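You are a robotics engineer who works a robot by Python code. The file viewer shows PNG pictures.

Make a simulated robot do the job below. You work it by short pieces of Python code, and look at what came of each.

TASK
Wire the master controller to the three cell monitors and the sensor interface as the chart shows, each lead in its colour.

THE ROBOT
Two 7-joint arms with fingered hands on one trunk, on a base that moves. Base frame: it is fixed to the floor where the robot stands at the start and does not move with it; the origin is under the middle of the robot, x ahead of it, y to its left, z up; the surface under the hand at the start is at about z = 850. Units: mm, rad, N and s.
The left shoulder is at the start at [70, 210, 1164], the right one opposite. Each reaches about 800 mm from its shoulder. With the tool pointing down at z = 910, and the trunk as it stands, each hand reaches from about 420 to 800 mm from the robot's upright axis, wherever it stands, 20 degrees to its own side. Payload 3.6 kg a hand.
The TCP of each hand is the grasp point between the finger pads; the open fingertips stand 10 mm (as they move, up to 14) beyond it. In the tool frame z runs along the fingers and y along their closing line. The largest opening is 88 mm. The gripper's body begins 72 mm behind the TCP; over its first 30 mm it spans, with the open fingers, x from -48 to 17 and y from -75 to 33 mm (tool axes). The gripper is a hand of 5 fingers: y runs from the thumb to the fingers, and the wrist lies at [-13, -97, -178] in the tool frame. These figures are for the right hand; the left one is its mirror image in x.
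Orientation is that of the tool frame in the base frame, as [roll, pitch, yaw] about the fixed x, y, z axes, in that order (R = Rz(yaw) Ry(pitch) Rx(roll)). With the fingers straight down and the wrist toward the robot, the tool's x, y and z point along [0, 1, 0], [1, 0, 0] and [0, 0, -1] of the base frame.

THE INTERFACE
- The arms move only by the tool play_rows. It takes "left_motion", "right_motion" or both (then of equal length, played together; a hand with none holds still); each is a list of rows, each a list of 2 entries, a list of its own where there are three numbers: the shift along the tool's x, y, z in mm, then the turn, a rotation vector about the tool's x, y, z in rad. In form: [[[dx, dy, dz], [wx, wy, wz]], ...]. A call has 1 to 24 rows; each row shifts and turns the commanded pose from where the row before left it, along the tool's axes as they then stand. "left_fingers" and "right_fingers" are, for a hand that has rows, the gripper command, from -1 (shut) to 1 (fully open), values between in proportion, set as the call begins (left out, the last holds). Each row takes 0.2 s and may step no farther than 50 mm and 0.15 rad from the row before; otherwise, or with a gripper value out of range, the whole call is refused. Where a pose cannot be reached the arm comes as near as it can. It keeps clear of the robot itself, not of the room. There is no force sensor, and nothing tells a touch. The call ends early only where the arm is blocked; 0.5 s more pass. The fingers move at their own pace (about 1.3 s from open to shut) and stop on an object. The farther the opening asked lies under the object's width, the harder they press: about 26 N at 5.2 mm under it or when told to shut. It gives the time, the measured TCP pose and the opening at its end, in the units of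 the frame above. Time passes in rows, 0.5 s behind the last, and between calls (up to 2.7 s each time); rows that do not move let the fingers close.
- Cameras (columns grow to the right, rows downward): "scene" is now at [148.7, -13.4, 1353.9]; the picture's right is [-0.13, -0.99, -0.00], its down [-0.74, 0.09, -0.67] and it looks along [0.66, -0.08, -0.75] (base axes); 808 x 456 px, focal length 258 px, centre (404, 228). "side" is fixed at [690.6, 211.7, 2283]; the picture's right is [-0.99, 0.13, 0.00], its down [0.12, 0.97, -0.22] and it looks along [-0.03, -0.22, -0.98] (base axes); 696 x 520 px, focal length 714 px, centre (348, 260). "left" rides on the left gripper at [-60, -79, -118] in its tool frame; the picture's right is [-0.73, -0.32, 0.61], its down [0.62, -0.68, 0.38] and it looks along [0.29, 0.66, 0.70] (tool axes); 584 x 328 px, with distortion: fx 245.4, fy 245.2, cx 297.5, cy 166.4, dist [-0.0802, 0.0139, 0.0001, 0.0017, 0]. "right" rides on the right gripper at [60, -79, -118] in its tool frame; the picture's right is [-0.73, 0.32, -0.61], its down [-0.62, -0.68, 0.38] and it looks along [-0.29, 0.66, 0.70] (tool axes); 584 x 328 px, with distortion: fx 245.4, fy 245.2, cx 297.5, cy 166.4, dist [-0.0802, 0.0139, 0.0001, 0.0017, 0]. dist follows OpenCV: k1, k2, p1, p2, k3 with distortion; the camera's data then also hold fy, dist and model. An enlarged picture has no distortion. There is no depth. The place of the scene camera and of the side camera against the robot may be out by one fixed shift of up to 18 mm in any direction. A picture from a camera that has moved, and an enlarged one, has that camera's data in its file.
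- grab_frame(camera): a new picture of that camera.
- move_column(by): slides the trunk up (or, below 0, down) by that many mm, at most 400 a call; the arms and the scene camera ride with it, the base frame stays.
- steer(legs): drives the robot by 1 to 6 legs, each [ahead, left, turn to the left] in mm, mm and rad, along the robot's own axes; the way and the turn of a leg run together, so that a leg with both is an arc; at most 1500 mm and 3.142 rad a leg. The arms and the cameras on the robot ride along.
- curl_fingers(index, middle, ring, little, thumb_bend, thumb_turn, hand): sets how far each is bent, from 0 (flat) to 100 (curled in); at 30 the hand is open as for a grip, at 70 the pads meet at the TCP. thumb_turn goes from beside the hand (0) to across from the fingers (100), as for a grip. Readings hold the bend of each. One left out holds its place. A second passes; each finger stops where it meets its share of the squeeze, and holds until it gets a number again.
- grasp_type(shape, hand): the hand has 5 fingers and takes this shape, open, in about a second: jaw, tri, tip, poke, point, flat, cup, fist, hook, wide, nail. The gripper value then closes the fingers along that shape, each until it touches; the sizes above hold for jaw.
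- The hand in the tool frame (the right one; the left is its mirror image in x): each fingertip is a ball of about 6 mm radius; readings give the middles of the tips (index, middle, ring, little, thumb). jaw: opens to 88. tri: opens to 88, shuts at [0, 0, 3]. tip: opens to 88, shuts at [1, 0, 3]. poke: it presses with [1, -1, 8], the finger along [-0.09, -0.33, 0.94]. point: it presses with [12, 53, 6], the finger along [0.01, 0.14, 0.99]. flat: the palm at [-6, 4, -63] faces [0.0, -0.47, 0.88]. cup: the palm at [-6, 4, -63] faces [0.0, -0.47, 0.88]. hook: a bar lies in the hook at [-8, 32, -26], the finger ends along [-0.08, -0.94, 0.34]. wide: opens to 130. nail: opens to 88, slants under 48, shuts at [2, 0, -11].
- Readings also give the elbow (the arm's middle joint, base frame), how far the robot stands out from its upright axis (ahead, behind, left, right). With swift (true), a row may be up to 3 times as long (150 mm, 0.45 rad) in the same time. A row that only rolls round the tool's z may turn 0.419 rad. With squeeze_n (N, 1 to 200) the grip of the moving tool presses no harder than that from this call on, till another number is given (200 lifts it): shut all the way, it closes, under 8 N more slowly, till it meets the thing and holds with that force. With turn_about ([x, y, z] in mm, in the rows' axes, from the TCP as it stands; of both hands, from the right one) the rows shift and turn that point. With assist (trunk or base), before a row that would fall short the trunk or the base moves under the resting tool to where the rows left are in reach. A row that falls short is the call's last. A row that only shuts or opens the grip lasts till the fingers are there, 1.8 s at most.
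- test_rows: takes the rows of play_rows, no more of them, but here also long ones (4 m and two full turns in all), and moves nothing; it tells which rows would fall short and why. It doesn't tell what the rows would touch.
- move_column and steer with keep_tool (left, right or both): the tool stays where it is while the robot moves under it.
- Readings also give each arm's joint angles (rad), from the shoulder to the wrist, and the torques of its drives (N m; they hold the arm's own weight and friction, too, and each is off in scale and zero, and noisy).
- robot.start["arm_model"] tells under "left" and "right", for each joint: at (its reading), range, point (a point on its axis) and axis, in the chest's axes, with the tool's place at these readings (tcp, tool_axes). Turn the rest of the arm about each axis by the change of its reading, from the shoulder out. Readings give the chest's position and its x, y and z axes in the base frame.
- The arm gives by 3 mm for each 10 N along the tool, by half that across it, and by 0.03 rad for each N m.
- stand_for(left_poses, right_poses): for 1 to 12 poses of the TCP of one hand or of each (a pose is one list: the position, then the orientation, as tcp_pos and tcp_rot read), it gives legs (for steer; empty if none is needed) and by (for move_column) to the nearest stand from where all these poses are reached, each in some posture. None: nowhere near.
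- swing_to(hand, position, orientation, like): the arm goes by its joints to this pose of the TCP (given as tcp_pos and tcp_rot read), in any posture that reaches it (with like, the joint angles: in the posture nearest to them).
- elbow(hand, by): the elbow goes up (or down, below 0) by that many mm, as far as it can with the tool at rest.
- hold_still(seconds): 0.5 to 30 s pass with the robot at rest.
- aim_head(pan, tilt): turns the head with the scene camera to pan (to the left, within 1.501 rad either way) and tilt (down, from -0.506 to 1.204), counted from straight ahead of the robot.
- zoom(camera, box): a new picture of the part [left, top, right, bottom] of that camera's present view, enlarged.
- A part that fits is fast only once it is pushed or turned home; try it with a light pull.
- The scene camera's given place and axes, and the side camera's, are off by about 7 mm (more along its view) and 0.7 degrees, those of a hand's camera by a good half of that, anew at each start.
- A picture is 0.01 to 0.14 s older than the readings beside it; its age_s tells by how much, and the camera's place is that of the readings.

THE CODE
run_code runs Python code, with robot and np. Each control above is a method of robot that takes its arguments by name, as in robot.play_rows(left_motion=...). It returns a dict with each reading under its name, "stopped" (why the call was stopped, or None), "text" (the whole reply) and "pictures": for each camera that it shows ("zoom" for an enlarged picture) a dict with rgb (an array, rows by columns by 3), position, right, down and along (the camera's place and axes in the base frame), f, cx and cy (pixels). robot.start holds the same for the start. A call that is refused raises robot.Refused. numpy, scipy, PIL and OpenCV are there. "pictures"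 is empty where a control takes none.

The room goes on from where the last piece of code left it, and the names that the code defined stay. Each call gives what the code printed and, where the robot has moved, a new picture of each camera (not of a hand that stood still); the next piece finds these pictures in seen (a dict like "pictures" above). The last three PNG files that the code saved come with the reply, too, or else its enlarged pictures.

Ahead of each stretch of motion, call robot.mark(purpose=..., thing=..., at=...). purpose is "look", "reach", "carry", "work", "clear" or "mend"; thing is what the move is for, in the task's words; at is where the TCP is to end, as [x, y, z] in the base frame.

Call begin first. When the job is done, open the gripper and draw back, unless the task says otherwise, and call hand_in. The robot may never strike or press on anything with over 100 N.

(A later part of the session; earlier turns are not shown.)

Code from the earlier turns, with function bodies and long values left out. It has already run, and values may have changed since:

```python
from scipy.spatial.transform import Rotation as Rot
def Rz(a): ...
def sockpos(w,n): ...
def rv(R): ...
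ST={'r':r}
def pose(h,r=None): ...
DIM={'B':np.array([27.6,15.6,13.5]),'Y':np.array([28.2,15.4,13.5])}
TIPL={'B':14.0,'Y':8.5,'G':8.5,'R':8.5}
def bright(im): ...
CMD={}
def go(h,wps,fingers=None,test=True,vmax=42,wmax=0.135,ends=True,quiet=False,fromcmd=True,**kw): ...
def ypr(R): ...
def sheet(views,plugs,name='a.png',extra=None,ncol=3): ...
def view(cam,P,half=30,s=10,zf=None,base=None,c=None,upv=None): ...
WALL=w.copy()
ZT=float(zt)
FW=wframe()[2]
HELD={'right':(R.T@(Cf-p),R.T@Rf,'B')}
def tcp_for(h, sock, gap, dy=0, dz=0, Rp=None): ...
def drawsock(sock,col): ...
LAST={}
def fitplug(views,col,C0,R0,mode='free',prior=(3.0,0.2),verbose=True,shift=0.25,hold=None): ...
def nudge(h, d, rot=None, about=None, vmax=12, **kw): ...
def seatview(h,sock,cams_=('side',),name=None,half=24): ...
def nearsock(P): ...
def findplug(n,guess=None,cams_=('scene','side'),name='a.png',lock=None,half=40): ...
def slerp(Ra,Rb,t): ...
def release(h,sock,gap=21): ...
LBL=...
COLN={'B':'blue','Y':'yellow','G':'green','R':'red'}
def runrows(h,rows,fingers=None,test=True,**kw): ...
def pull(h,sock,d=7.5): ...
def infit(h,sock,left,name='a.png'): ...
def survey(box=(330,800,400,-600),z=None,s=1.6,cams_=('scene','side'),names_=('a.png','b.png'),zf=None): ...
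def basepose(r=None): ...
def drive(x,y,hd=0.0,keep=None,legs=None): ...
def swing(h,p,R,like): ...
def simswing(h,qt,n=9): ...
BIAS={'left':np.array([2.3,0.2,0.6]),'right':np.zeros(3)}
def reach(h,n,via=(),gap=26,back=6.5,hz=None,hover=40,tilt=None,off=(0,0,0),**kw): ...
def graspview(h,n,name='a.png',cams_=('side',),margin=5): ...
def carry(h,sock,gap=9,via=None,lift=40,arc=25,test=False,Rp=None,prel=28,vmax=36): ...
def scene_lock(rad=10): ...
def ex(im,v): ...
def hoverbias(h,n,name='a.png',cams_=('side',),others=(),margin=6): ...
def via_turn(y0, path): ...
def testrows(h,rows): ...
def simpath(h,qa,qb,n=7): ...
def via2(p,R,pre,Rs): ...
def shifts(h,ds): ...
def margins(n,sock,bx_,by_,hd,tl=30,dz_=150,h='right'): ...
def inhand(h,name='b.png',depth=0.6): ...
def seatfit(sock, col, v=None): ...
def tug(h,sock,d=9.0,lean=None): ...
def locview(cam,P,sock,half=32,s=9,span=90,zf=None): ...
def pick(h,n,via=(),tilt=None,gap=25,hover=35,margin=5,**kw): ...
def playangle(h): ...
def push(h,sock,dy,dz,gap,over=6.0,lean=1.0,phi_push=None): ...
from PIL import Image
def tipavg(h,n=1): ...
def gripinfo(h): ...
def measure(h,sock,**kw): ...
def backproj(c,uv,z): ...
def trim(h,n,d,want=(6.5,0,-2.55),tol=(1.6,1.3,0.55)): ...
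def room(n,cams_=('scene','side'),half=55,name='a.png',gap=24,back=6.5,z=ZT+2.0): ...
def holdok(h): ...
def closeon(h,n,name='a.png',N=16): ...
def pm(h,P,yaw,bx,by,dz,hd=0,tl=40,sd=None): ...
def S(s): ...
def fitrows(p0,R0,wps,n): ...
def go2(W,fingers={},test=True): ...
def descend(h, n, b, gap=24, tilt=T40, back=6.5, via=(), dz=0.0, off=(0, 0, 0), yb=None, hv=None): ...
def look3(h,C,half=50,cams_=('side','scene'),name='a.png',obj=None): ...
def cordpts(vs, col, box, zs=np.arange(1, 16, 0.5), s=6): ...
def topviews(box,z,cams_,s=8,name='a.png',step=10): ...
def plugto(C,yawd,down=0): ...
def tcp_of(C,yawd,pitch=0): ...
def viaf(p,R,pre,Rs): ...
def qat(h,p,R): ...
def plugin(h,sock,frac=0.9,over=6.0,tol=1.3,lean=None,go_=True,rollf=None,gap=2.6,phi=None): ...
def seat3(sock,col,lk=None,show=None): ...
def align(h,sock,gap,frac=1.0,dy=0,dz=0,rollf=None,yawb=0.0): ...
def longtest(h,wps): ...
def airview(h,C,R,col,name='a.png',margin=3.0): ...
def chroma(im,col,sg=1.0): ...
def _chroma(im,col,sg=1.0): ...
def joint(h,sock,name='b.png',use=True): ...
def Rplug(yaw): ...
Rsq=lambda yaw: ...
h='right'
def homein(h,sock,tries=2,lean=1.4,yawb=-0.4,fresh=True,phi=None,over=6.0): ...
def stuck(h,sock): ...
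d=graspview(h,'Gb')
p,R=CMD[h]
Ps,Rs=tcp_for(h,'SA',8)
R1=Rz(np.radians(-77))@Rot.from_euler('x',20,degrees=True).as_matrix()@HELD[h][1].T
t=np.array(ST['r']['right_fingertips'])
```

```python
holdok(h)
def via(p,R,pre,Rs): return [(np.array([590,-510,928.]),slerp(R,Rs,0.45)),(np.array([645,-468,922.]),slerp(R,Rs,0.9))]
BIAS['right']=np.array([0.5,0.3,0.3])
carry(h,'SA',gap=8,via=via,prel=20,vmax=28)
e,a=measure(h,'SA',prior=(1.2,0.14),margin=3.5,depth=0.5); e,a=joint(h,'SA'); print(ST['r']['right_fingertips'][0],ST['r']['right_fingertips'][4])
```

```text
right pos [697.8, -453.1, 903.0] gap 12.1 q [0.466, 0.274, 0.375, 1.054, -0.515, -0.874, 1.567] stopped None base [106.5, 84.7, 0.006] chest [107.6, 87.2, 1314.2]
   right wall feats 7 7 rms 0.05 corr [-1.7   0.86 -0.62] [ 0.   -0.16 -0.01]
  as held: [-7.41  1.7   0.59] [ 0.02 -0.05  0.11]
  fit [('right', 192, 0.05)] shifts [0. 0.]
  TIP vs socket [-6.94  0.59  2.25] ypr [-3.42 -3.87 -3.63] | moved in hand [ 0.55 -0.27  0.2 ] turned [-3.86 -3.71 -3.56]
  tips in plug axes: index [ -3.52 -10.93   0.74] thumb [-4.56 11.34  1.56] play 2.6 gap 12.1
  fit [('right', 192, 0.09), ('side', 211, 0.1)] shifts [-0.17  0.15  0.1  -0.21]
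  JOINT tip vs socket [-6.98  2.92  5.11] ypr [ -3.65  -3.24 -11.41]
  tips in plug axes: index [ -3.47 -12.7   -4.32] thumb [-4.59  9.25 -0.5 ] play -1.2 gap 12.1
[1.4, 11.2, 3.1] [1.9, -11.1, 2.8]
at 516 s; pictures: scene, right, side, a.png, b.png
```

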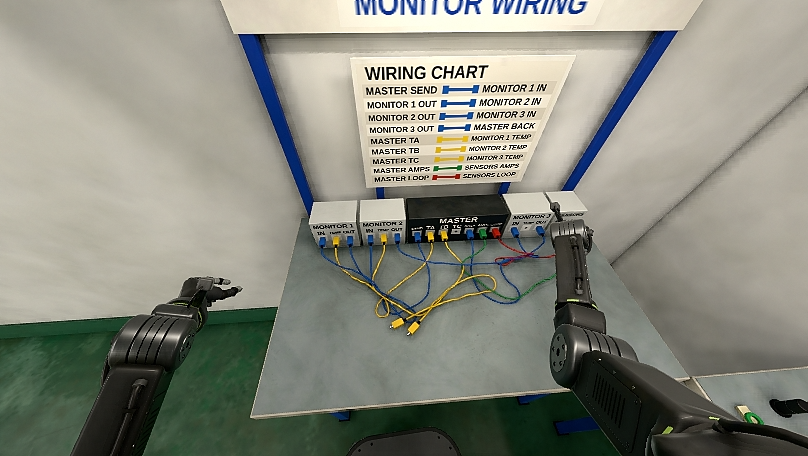

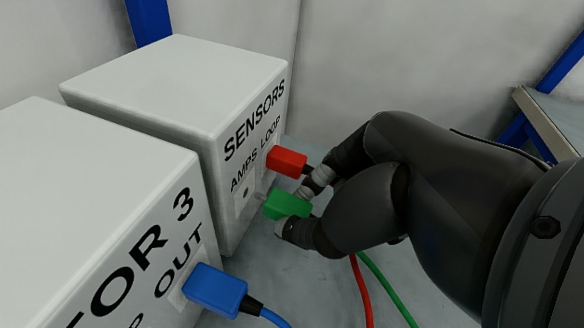

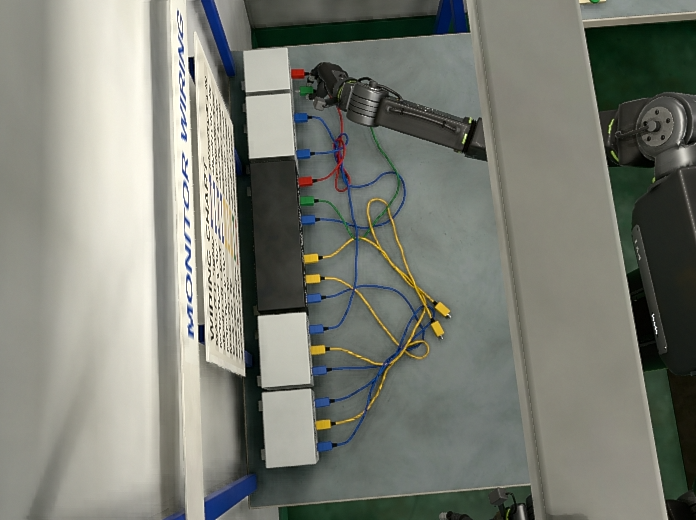

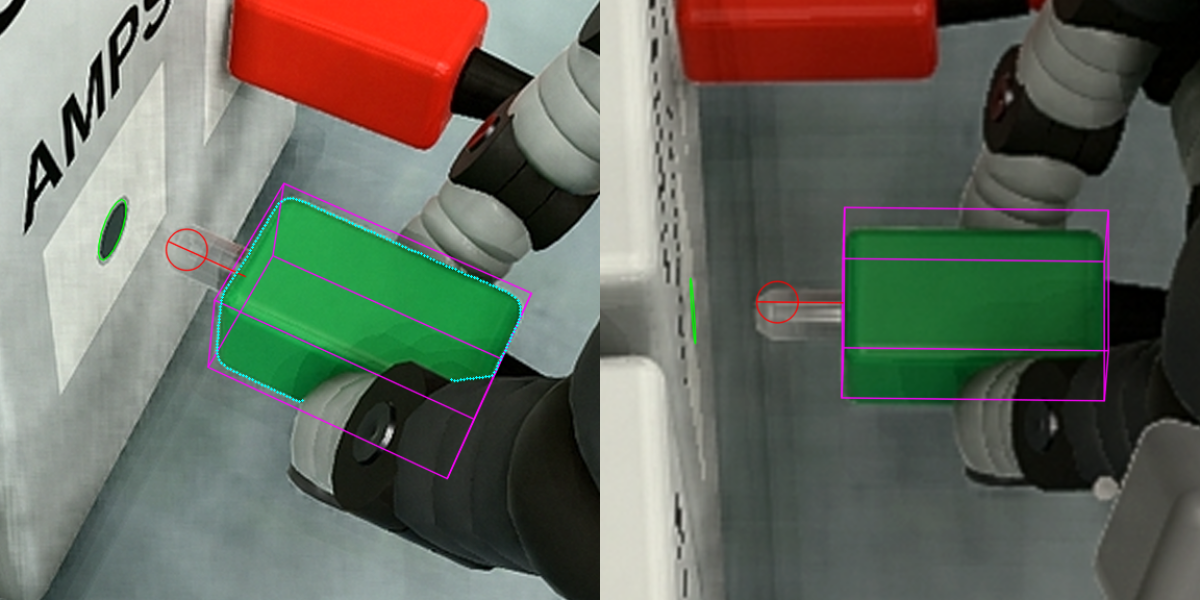

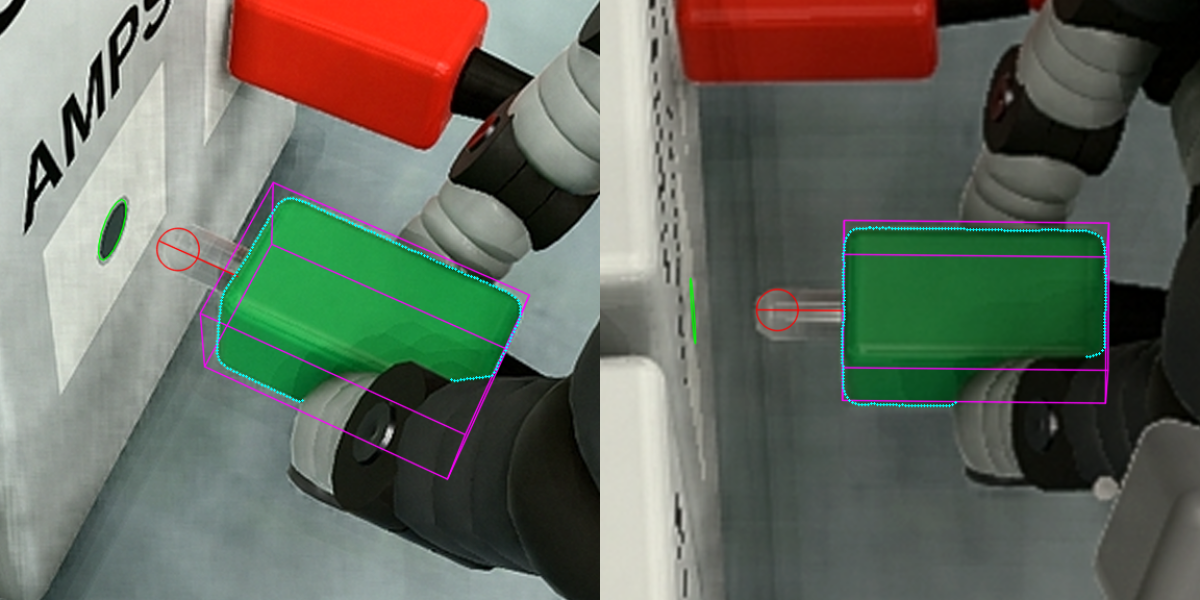

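```python
seatfit('SL','R'); seatfit('M3OUT','B'); seatfit('M3IN','B'); seatfit('LOOP','R')
c,Rh,col=HELD[h]; HELD[h]=(np.array([4.58,0.51,5.93]),Rh@Rot.from_euler('x',7.8,degrees=True).as_matrix(),col)
e,a=measure(h,'SA',prior=(1.2,0.14),margin=3.0,depth=0.6)
```

```text
seat SL: out by 0.22 mm, side 2.83, skew -3.4 deg (327 pts)
  seat M3OUT: out by -0.17 mm, side 1.69, skew -0.6 deg (324 pts)
  seat M3IN: out by -0.26 mm, side 1.23, skew 0.3 deg (321 pts)
  seat LOOP: out by -0.06 mm, side 0.20, skew 2.1 deg (322 pts)
   right wall feats 7 7 rms 0.06 corr [-1.71  0.86 -0.63] [ 0.01 -0.16 -0.01]
  as held: [-6.92  0.49  2.01] [-3.65 -3.24 -3.62]
  fit [('right', 192, 0.04)] shifts [ 0. -0.]
  TIP vs socket [-6.91  0.64  2.36] ypr [-3.39 -3.94 -3.93] | moved in hand [ 0.05 -0.04 -0.04] turned [-0.3  -0.71  0.21]
  tips in plug axes: index [ -3.54 -10.97   0.62] thumb [-4.58 11.29  1.56] play 2.4 gap 12.1
at 516 s; pictures: a.png
```

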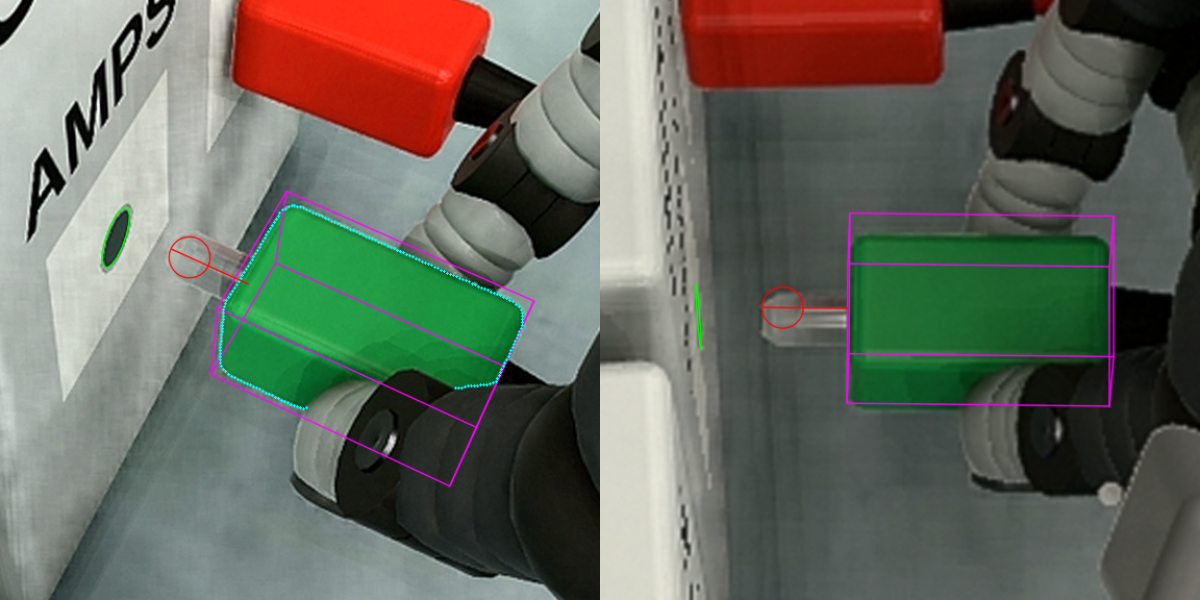

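```python
def homein(h,sock,tries=2,lean=1.4,yawb=-0.4,phi=None,over=6.0,first=0.7,tol=1.5,usej=False):
    for i in range(tries):
        if abs(playangle(h))>13: print('play too large'); return False
        C,R,col=LAST['C'],LAST['R'],HELD[h][2]; tip=C+R[:,0]*(DIM[col][0]/2+TIPL[col]); Rd=Rz(WALL[3]); w=Rd.T@rv(Rd@R.T)
        f=first if i==0 else 0.85
        Q=Rot.from_rotvec(Rd@(w*np.array([f*(1 if col=='B' else 0.7),1.0,f])+[0,0,np.radians(yawb)])).as_matrix(); goal=sockpos(WALL,sock)+Rd@np.array([-2.3,0,0])
        pw=LAST['pw']; p,Rc=CMD[h]; go(h,[(p+(goal+Q@(pw-tip)-pw),Q@Rc)],wmax=0.07,vmax=8,quiet=True)
        e,a=measure(h,sock,depth=0.4,name='c.png',prior=(0.9,0.1),margin=2.5)
        if usej: e,a=joint(h,sock)
        t=ST['r'][h+'_fingertips']; print('  tips',t[0],t[4],'q6',ST['r'][h+'_joint angles'][5])
        if max(abs(e[1]),abs(e[2]))<tol and -3.2<a[0]<1.8 and abs(a[1])<2.5 and abs(a[2])<(3.5 if col=='B' else 10):
            return plugin(h,sock,go_=False,lean=lean+0.35*max(0,a[0]),phi=phi,over=over,tol=tol)
    return False
homein(h,'SA',tries=2,lean=1.5)
```

```text
err [0.83 1.21 0.02] [ 0.08  0.06 -0.12] 2 rows
   right wall feats 7 7 rms 0.05 corr [-0.77  0.23 -0.73] [-0.01 -0.13 -0.05]
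  as held: [-2.14 -0.05 -0.38] [-1.49 -0.   -2.02]
  fit [('right', 191, 0.04)] shifts [-0. -0.]
  TIP vs socket [-2.17 -0.01 -0.29] ypr [-1.42 -0.23 -2.18] | moved in hand [-0.03 -0.01 -0.02] turned [-0.16 -0.23  0.06]
  tips in plug axes: index [ -5.   -10.55   0.15] thumb [-5.2  12.06  0.93] play 2.3 gap 12.1
  tips [-0.1, 10.7, 2.8] [1.0, -11.9, 3.1] q6 -0.913
  play 2.3 roll by 7.3
right pos [719.5, -455.4, 904.4] gap 11.7 q [0.658, 0.304, 0.37, 0.803, -0.532, -0.932, 1.604] stopped None base [106.4, 84.7, 0.006] chest [105.5, 87.3, 1314.8]
  give [-1.89 -0.36  0.75] torques [15.04, 3.43, -1.9, 5.9, 0.48, 1.84, 0.24] tips [0.8, 10.7, 1.5] [-2.7, -11.4, 2.1]
  seat SA: out by -3.60 mm, side 1.44, skew 2.6 deg (133 pts)
at 519 s; pictures: scene, right, side, c.png, a.png
```

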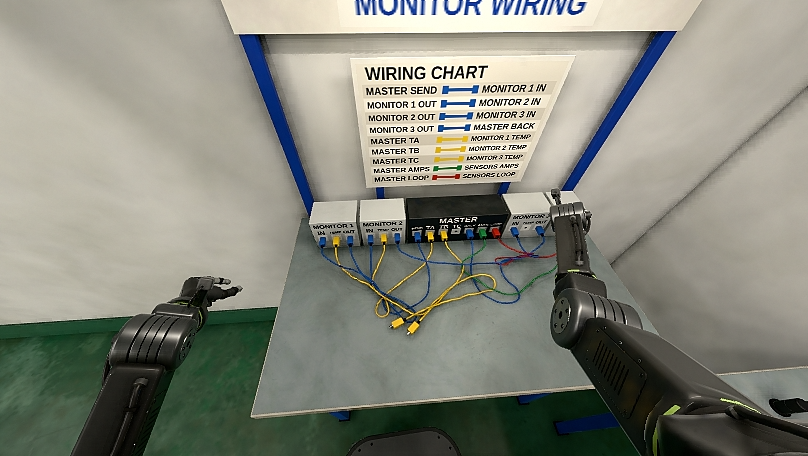

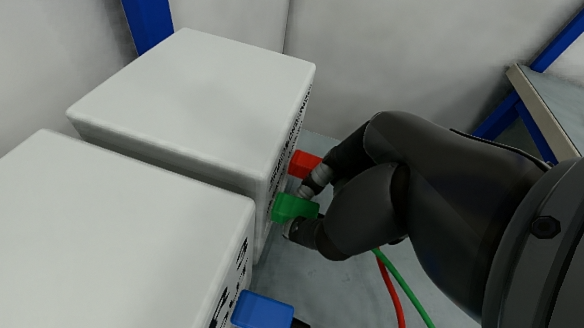

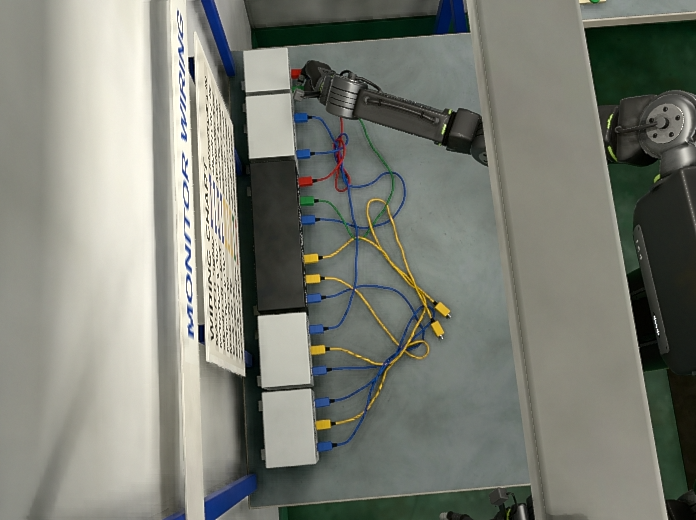

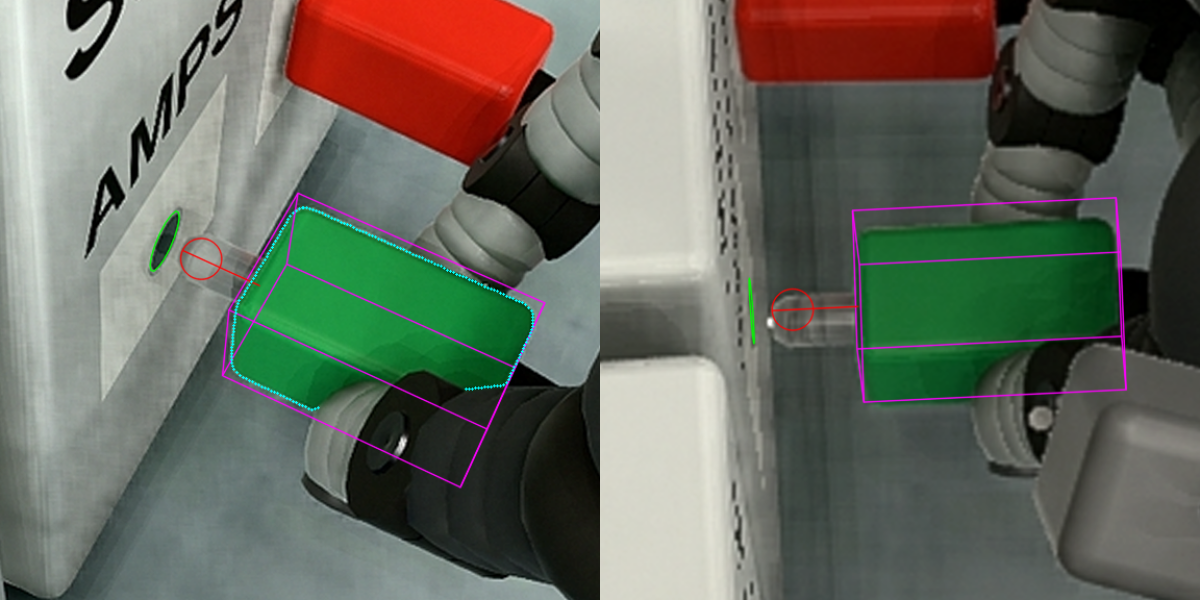

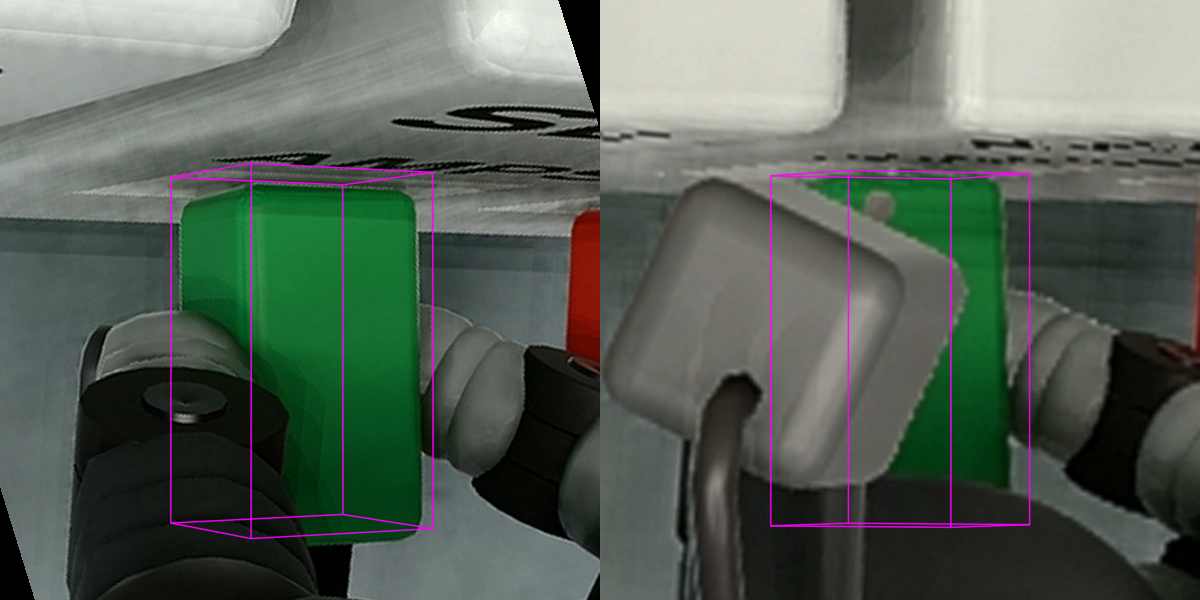

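```python
def handseat(h,sock,name='b.png'):
    col=HELD[h][2] if h in HELD else LAST['col']; C0=sockpos(WALL,sock)-FW*14.2; R0=Rz(WALL[3]); v=locview(h,C0+FW*5,sock); v['margin']=3
    los=(C0-v['position'])/np.linalg.norm(C0-v['position'])
    C,R=fitplug([v],col,C0,R0,prior=(2.0,0.1),shift=0.02,hold=(los,0.4),verbose=False); v['margin']=1.5
    C,R=fitplug([v],col,C,R,prior=(1.5,0.1),shift=0.02,hold=(los,0.4)); W=Rz(WALL[3])
    print('  front face vs socket',W.T@(C+R[:,0]*14.025-sockpos(WALL,sock)),'ypr',ypr(W.T@R)); sheet([v],[(C,R,col)],name,extra=drawsock(sock,col))
handseat(h,'SA')
tug(h,'SA',d=9,lean=1.2); handseat(h,'SA')
```

```text
right no wall lock 0
  fit [('right', 183, 0.03)] shifts [-0.  0.]
  front face vs socket [-1.34 -0.49 -1.51] ypr [-0.45  2.63 -2.94]
right pos [715.0, -451.7, 903.1] gap 11.8 q [0.616, 0.295, 0.382, 0.873, -0.51, -0.949, 1.578] stopped None base [106.7, 84.7, 0.006] chest [109.5, 87.8, 1315.5]
  give [ 2.44  4.33 -0.55] torques [10.61, 6.72, 0.41, 4.78, -0.55, -0.17, 0.13] tips [0.8, 10.7, 1.5] [1.6, -11.1, 2.0]
  seat SA: out by 0.39 mm, side 3.17, skew -4.9 deg (145 pts)
   right wall feats 2 3 rms 0.07 corr [-1.37  1.47 -0.17] [-0.05 -0.06 -0.08]
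  fit [('right', 174, 0.03)] shifts [0. 0.]
  front face vs socket [-0.66  0.28 -0.67] ypr [-5.78  1.29  2.33]
at 520 s; pictures: scene, right, side, c.png, b.png
```

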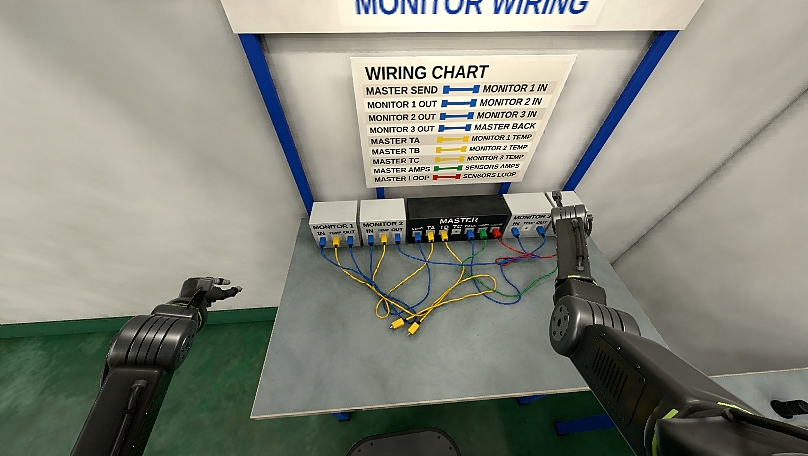

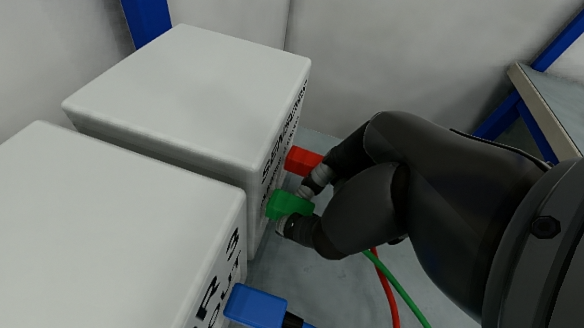

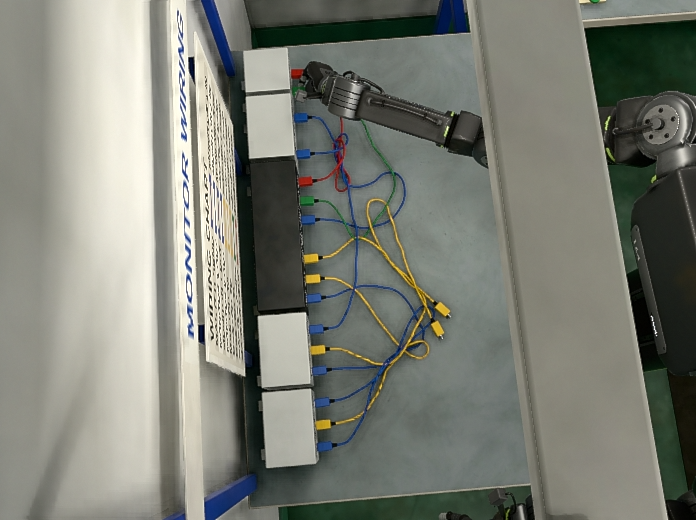

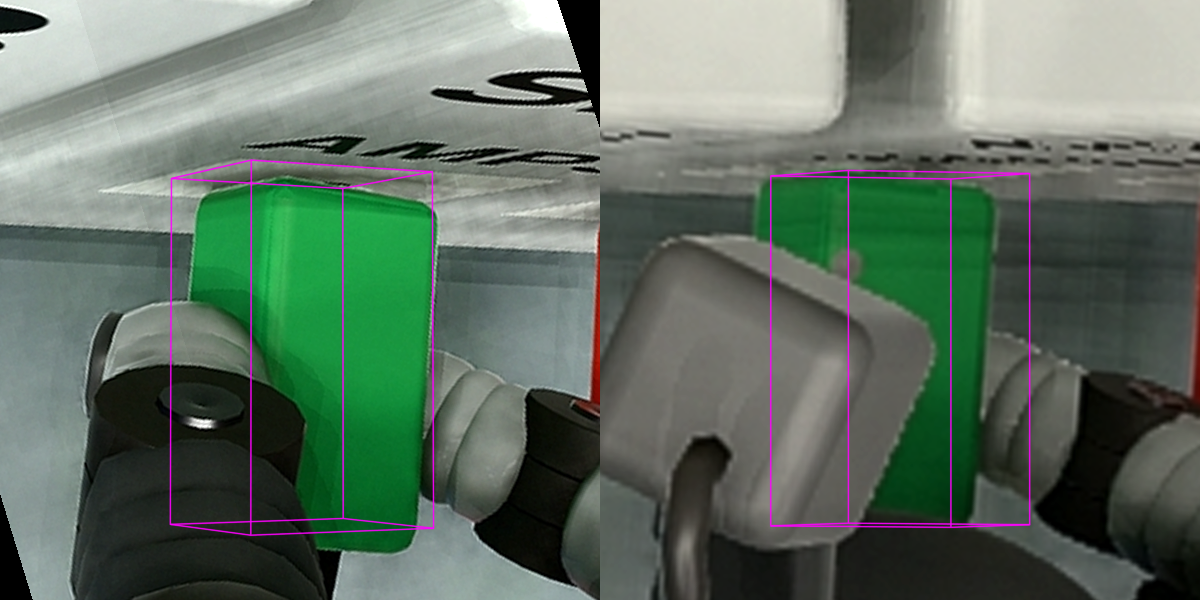

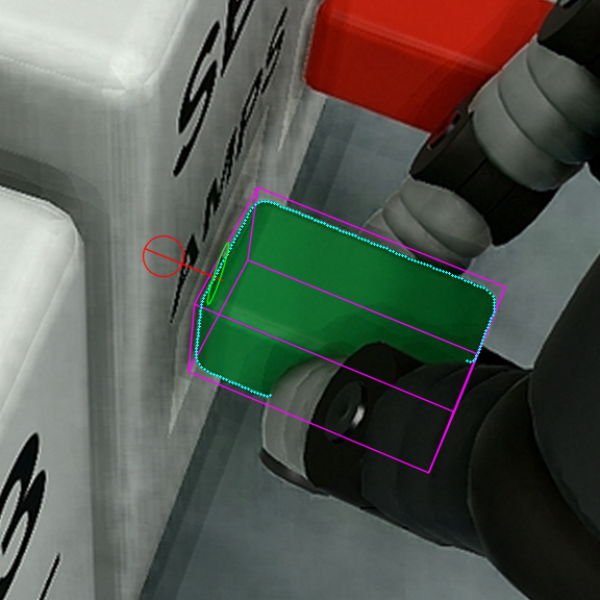

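```python
shifts(h,[[-0.3,-1.4,0],[-0.3,-1.2,0]]); handseat(h,'SA'); seatview(h,'SA',name='a.png')
```

```text
right pos [714.5, -454.4, 903.1] gap 11.4 q [0.614, 0.297, 0.384, 0.874, -0.503, -0.946, 1.573] stopped None base [106.5, 84.7, 0.006] chest [108.6, 87.9, 1314.6]
  give [ 2.67  4.21 -0.55] torques [9.91, 8.68, 1.3, 4.11, -0.94, -0.33, 0.15] tips [1.2, 10.1, 2.4] [1.6, -11.8, 2.2]
   right wall feats 2 4 rms 0.08 corr [-1.24  0.18 -0.55] [-0.04 -0.07 -0.04]
  fit [('right', 175, 0.03)] shifts [0. 0.]
  front face vs socket [-0.73  0.1  -0.58] ypr [-5.09  1.56  2.83]
at 521 s; pictures: scene, side, b.png, a.png
```

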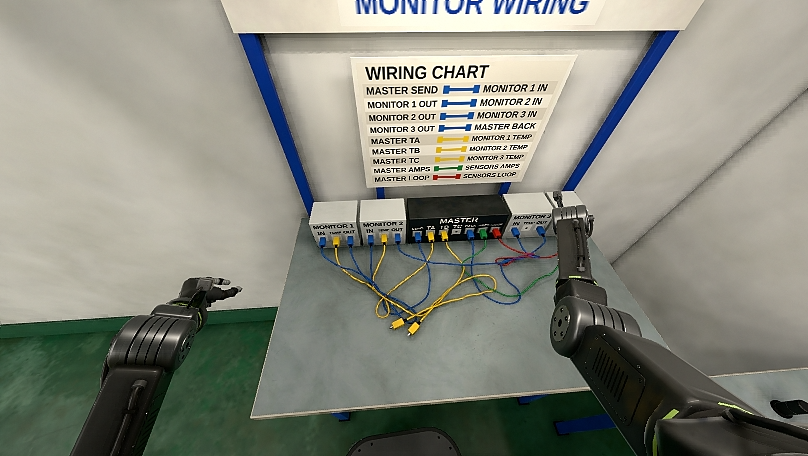

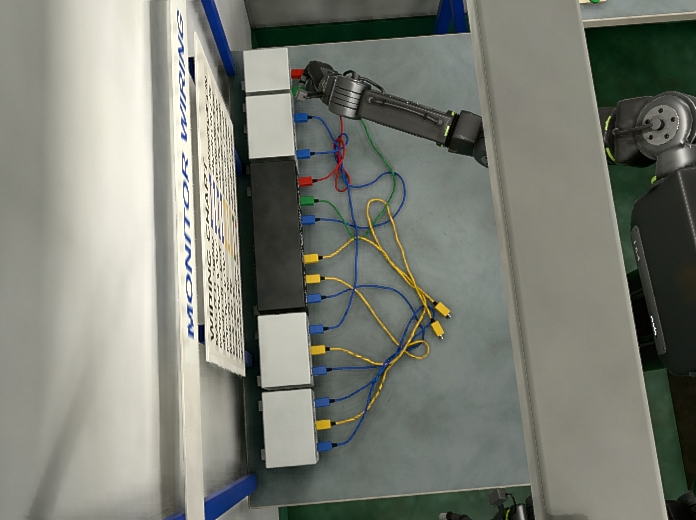

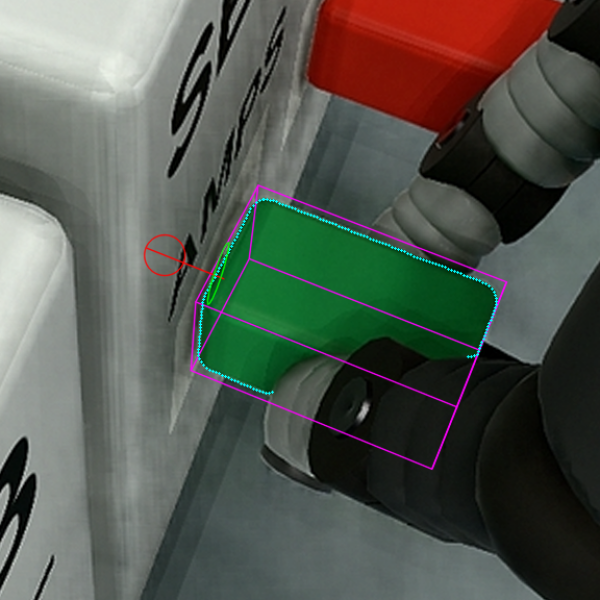

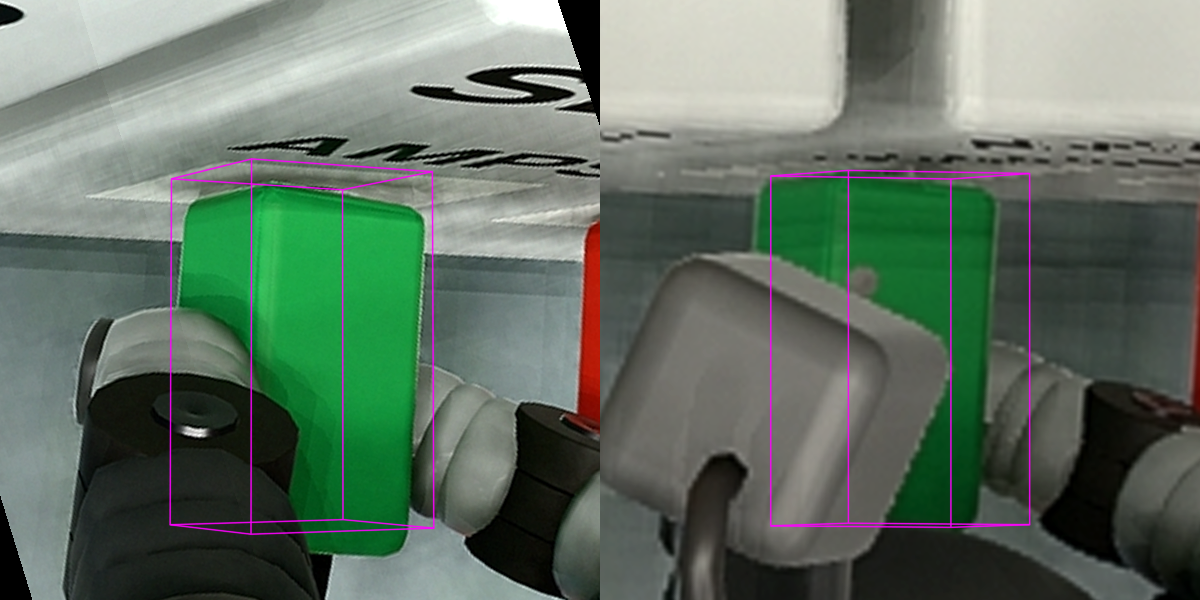

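```python
robot.mark(purpose='work',thing='green plug into '+LBL['SA'],at=(pose(h)[0]+FW*5).tolist())
shifts(h,[[4.0,1.9,0],[4.0,1.4,0],[3.2,0.6,0]]); handseat(h,'SA'); seatview(h,'SA',name='a.png')
lk=scene_lock()
DIM['Z']=np.array([28.05,14.2,16.1]); TIPL['Z']=TIPL['Y']; COLN['Z']='yellow'
_chroma1=_chroma
def _chroma(im,col,sg=1.0): return _chroma1(im,'Y' if col=='Z' else col,sg)
def chroma(im,col,sg=1.0):
    c,ok=_chroma(im,col,sg); m=ok&(c>12)
    if m.sum()>50:
        H_,W_=c.shape; mid=np.zeros_like(m); mid[H_//4:3*H_//4,W_//4:3*W_//4]=True; mm=m&mid if (m&mid).sum()>50 else m
        ok=ok&(c>{'Y':0.3,'Z':0.3,'G':0.42}.get(col,0.2)*np.percentile(c[mm],70))
    return c,ok
topviews((460,560,110,-40),6,('side','scene'),s=5.5,name='c.png',step=20)
```

```text
right pos [718.2, -453.8, 903.4] gap 11.3 q [0.658, 0.302, 0.372, 0.801, -0.532, -0.93, 1.6] stopped None base [106.2, 84.6, 0.004] chest [103.1, 86.7, 1313.9]
  give [-4.86  1.08 -0.25] torques [17.53, 4.34, -2.4, 6.56, 0.3, 2.41, 0.52] tips [1.2, 10.1, 2.4] [0.4, -11.9, 2.0]
   right no wall lock 0
  fit [('right', 174, 0.03)] shifts [-0. -0.]
  front face vs socket [-1.71 -1.1  -0.86] ypr [-3.93  1.99  1.49]
  scene feats 30 rms 0.06 corr [-0.06 -0.13 -0.33] [-0.02  0.   -0.01]
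  scene feats 30 rms 0.06 corr [-0.06 -0.14 -0.33] [-0.02  0.   -0.01]
at 522 s; pictures: scene, right, side, b.png, a.png, c.png
```

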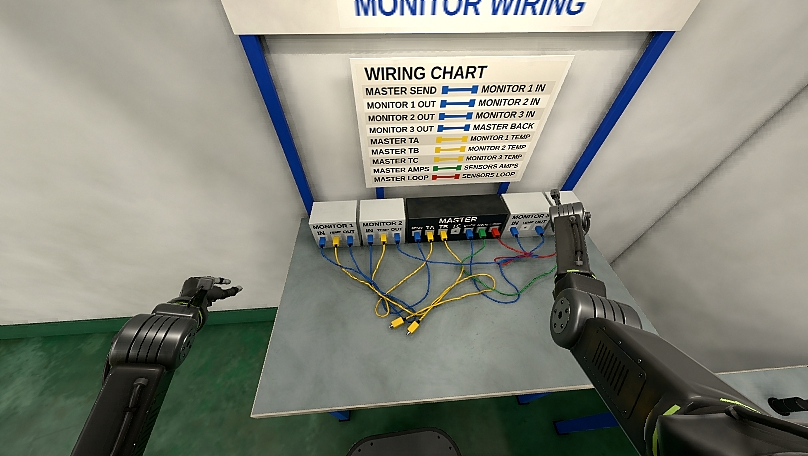

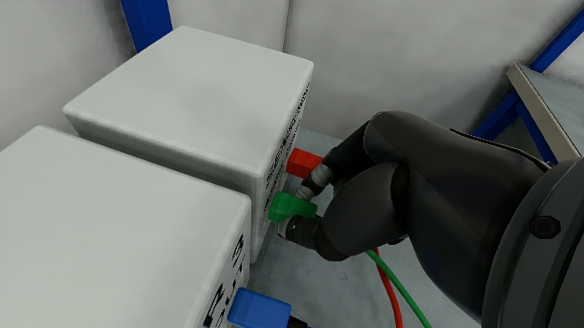

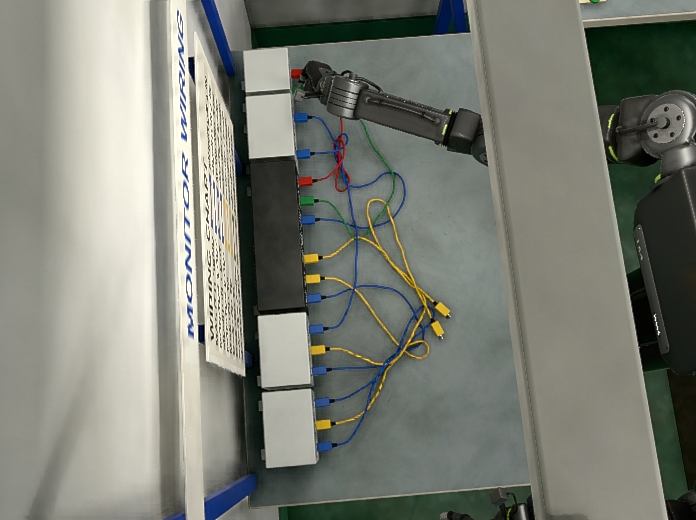

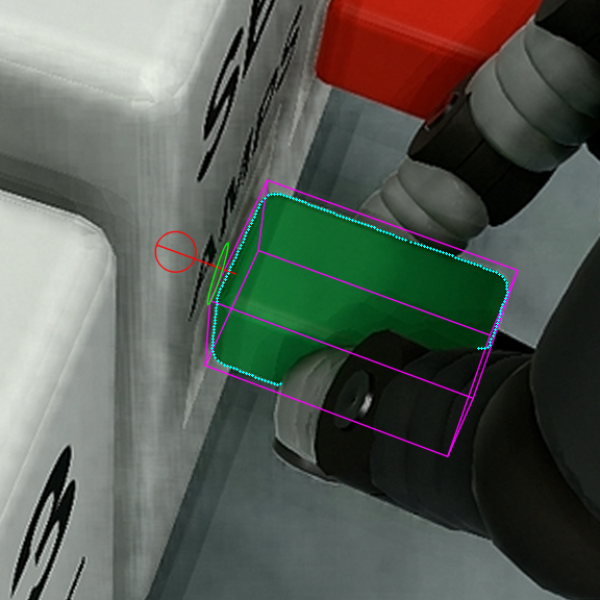

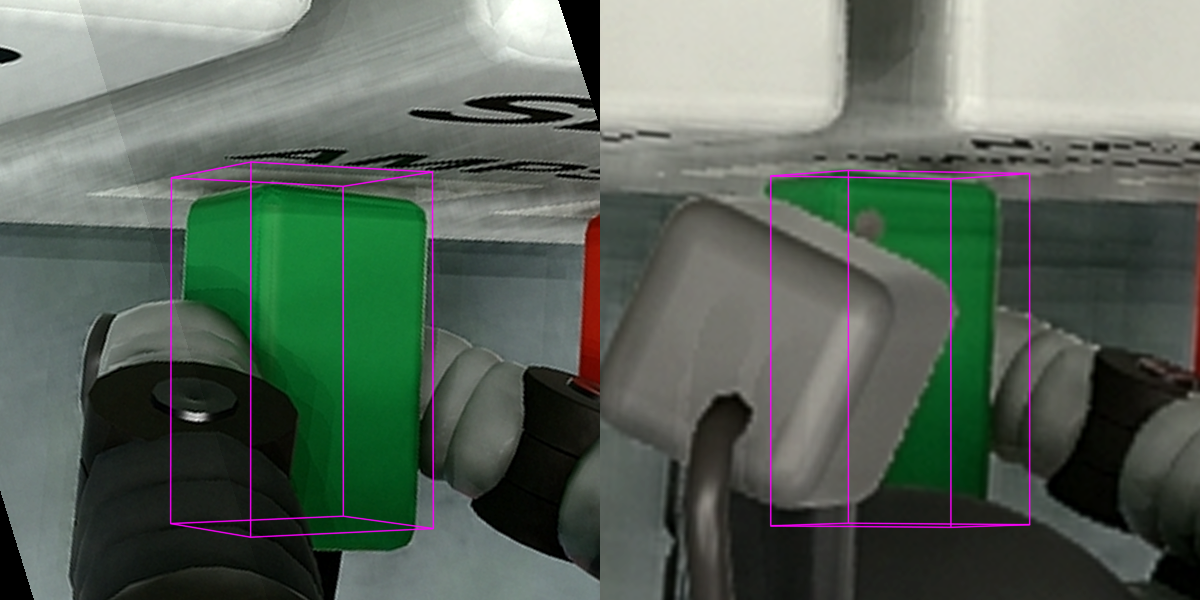

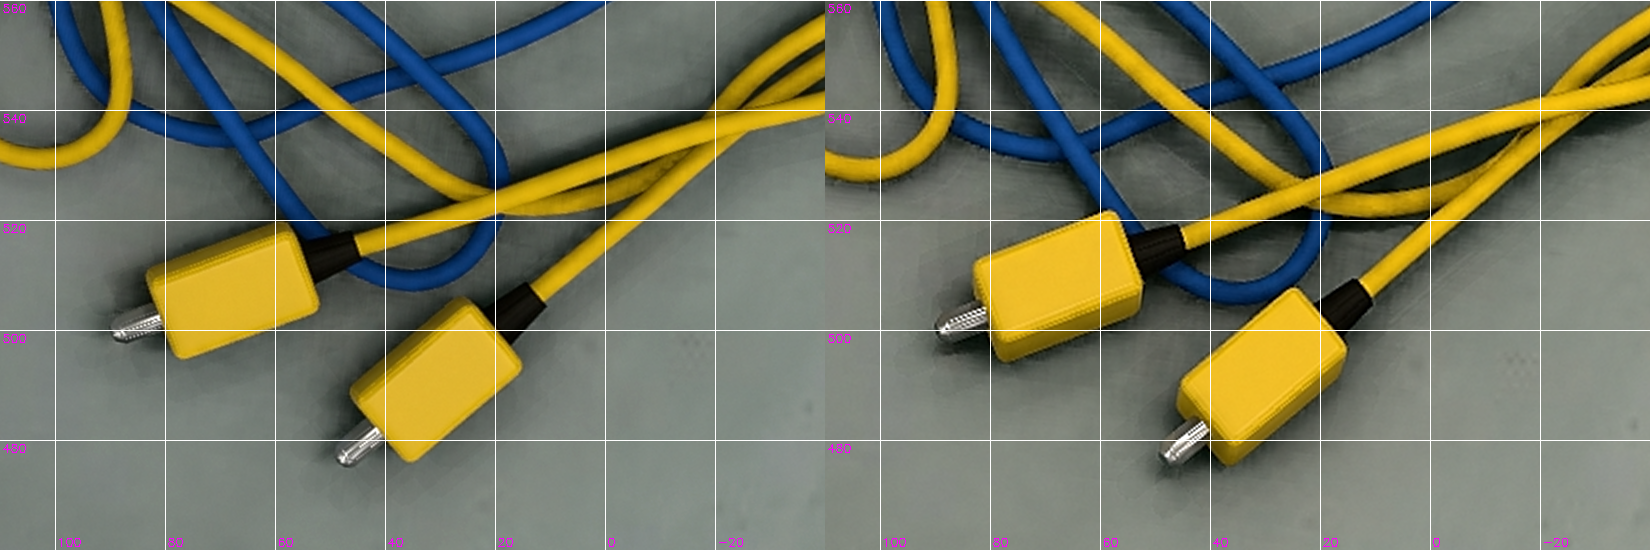

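```python
topviews((510,690,10,-290),8,('side',),s=5,name='a.png',step=100)
lk=scene_lock()
Cm=np.array([500,48,ZT+7]); vs=[view('scene',Cm,50,12,base=lk[0],c=lk[1]),view('side',Cm,50,12)]
for n,g in(('Y3a',(507,67,110)),('Y3b',(491,30,130))):
    for col in 'YZ':
        C=np.array([g[0],g[1],ZT+DIM[col][2]/2]); R=Rz(np.radians(g[2]))
        for v in vs: v['margin']=3.0
        C1,R1=fitplug(vs,col,C,R,mode='table',shift=0.1,verbose=False)
        for v in vs: v['margin']=1.5
        C1,R1=fitplug(vs,col,C1,R1,mode='table',shift=0.1); C2,R2=fitplug(vs,col,C1,R1,prior=(1.5,0.1),shift=0.1,verbose=False); print(n,col,C1,ypr(R1)[0].round(1),'free',C2,ypr(R2))
v2=view('scene',np.array([585,-140,ZT+8]),130,4.5,base=lk[0],c=lk[1]); Image.fromarray(bright(v2['rgb'])).save('b.png')
```

```text
scene feats 30 rms 0.06 corr [-0.06 -0.14 -0.33] [-0.02  0.   -0.01]
  fit [('scene', 227, 0.09), ('side', 227, 0.09)] shifts [-0.01  0.01 -0.01 -0.01]
Y3a Y [507.49  67.93 857.38] 110.1 free [507.49  67.92 857.42] [109.97   1.01  -1.72]
  fit [('scene', 227, 0.29), ('side', 227, 0.09)] shifts [ 0.06 -0.05  0.05  0.07]
Y3a Z [506.77  67.86 858.33] 109.9 free [507.82  68.32 859.88] [109.85   1.37 -10.96]
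  fit [('scene', 197, 0.03), ('side', 199, 0.05)] shifts [-0.07 -0.12  0.11 -0.08]
Y3b Y [491.21  30.92 857.38] 130.1 free [491.25  30.88 856.87] [130.06  -1.33  -0.15]
  fit [('scene', 197, 0.26), ('side', 199, 0.15)] shifts [ 0.34  0.   -0.01  0.35]
Y3b Z [491.04  31.05 858.33] 129.9 free [491.65  31.5  859.4 ] [130.22   0.92  -9.14]
at 522 s; pictures: a.png, b.png
```

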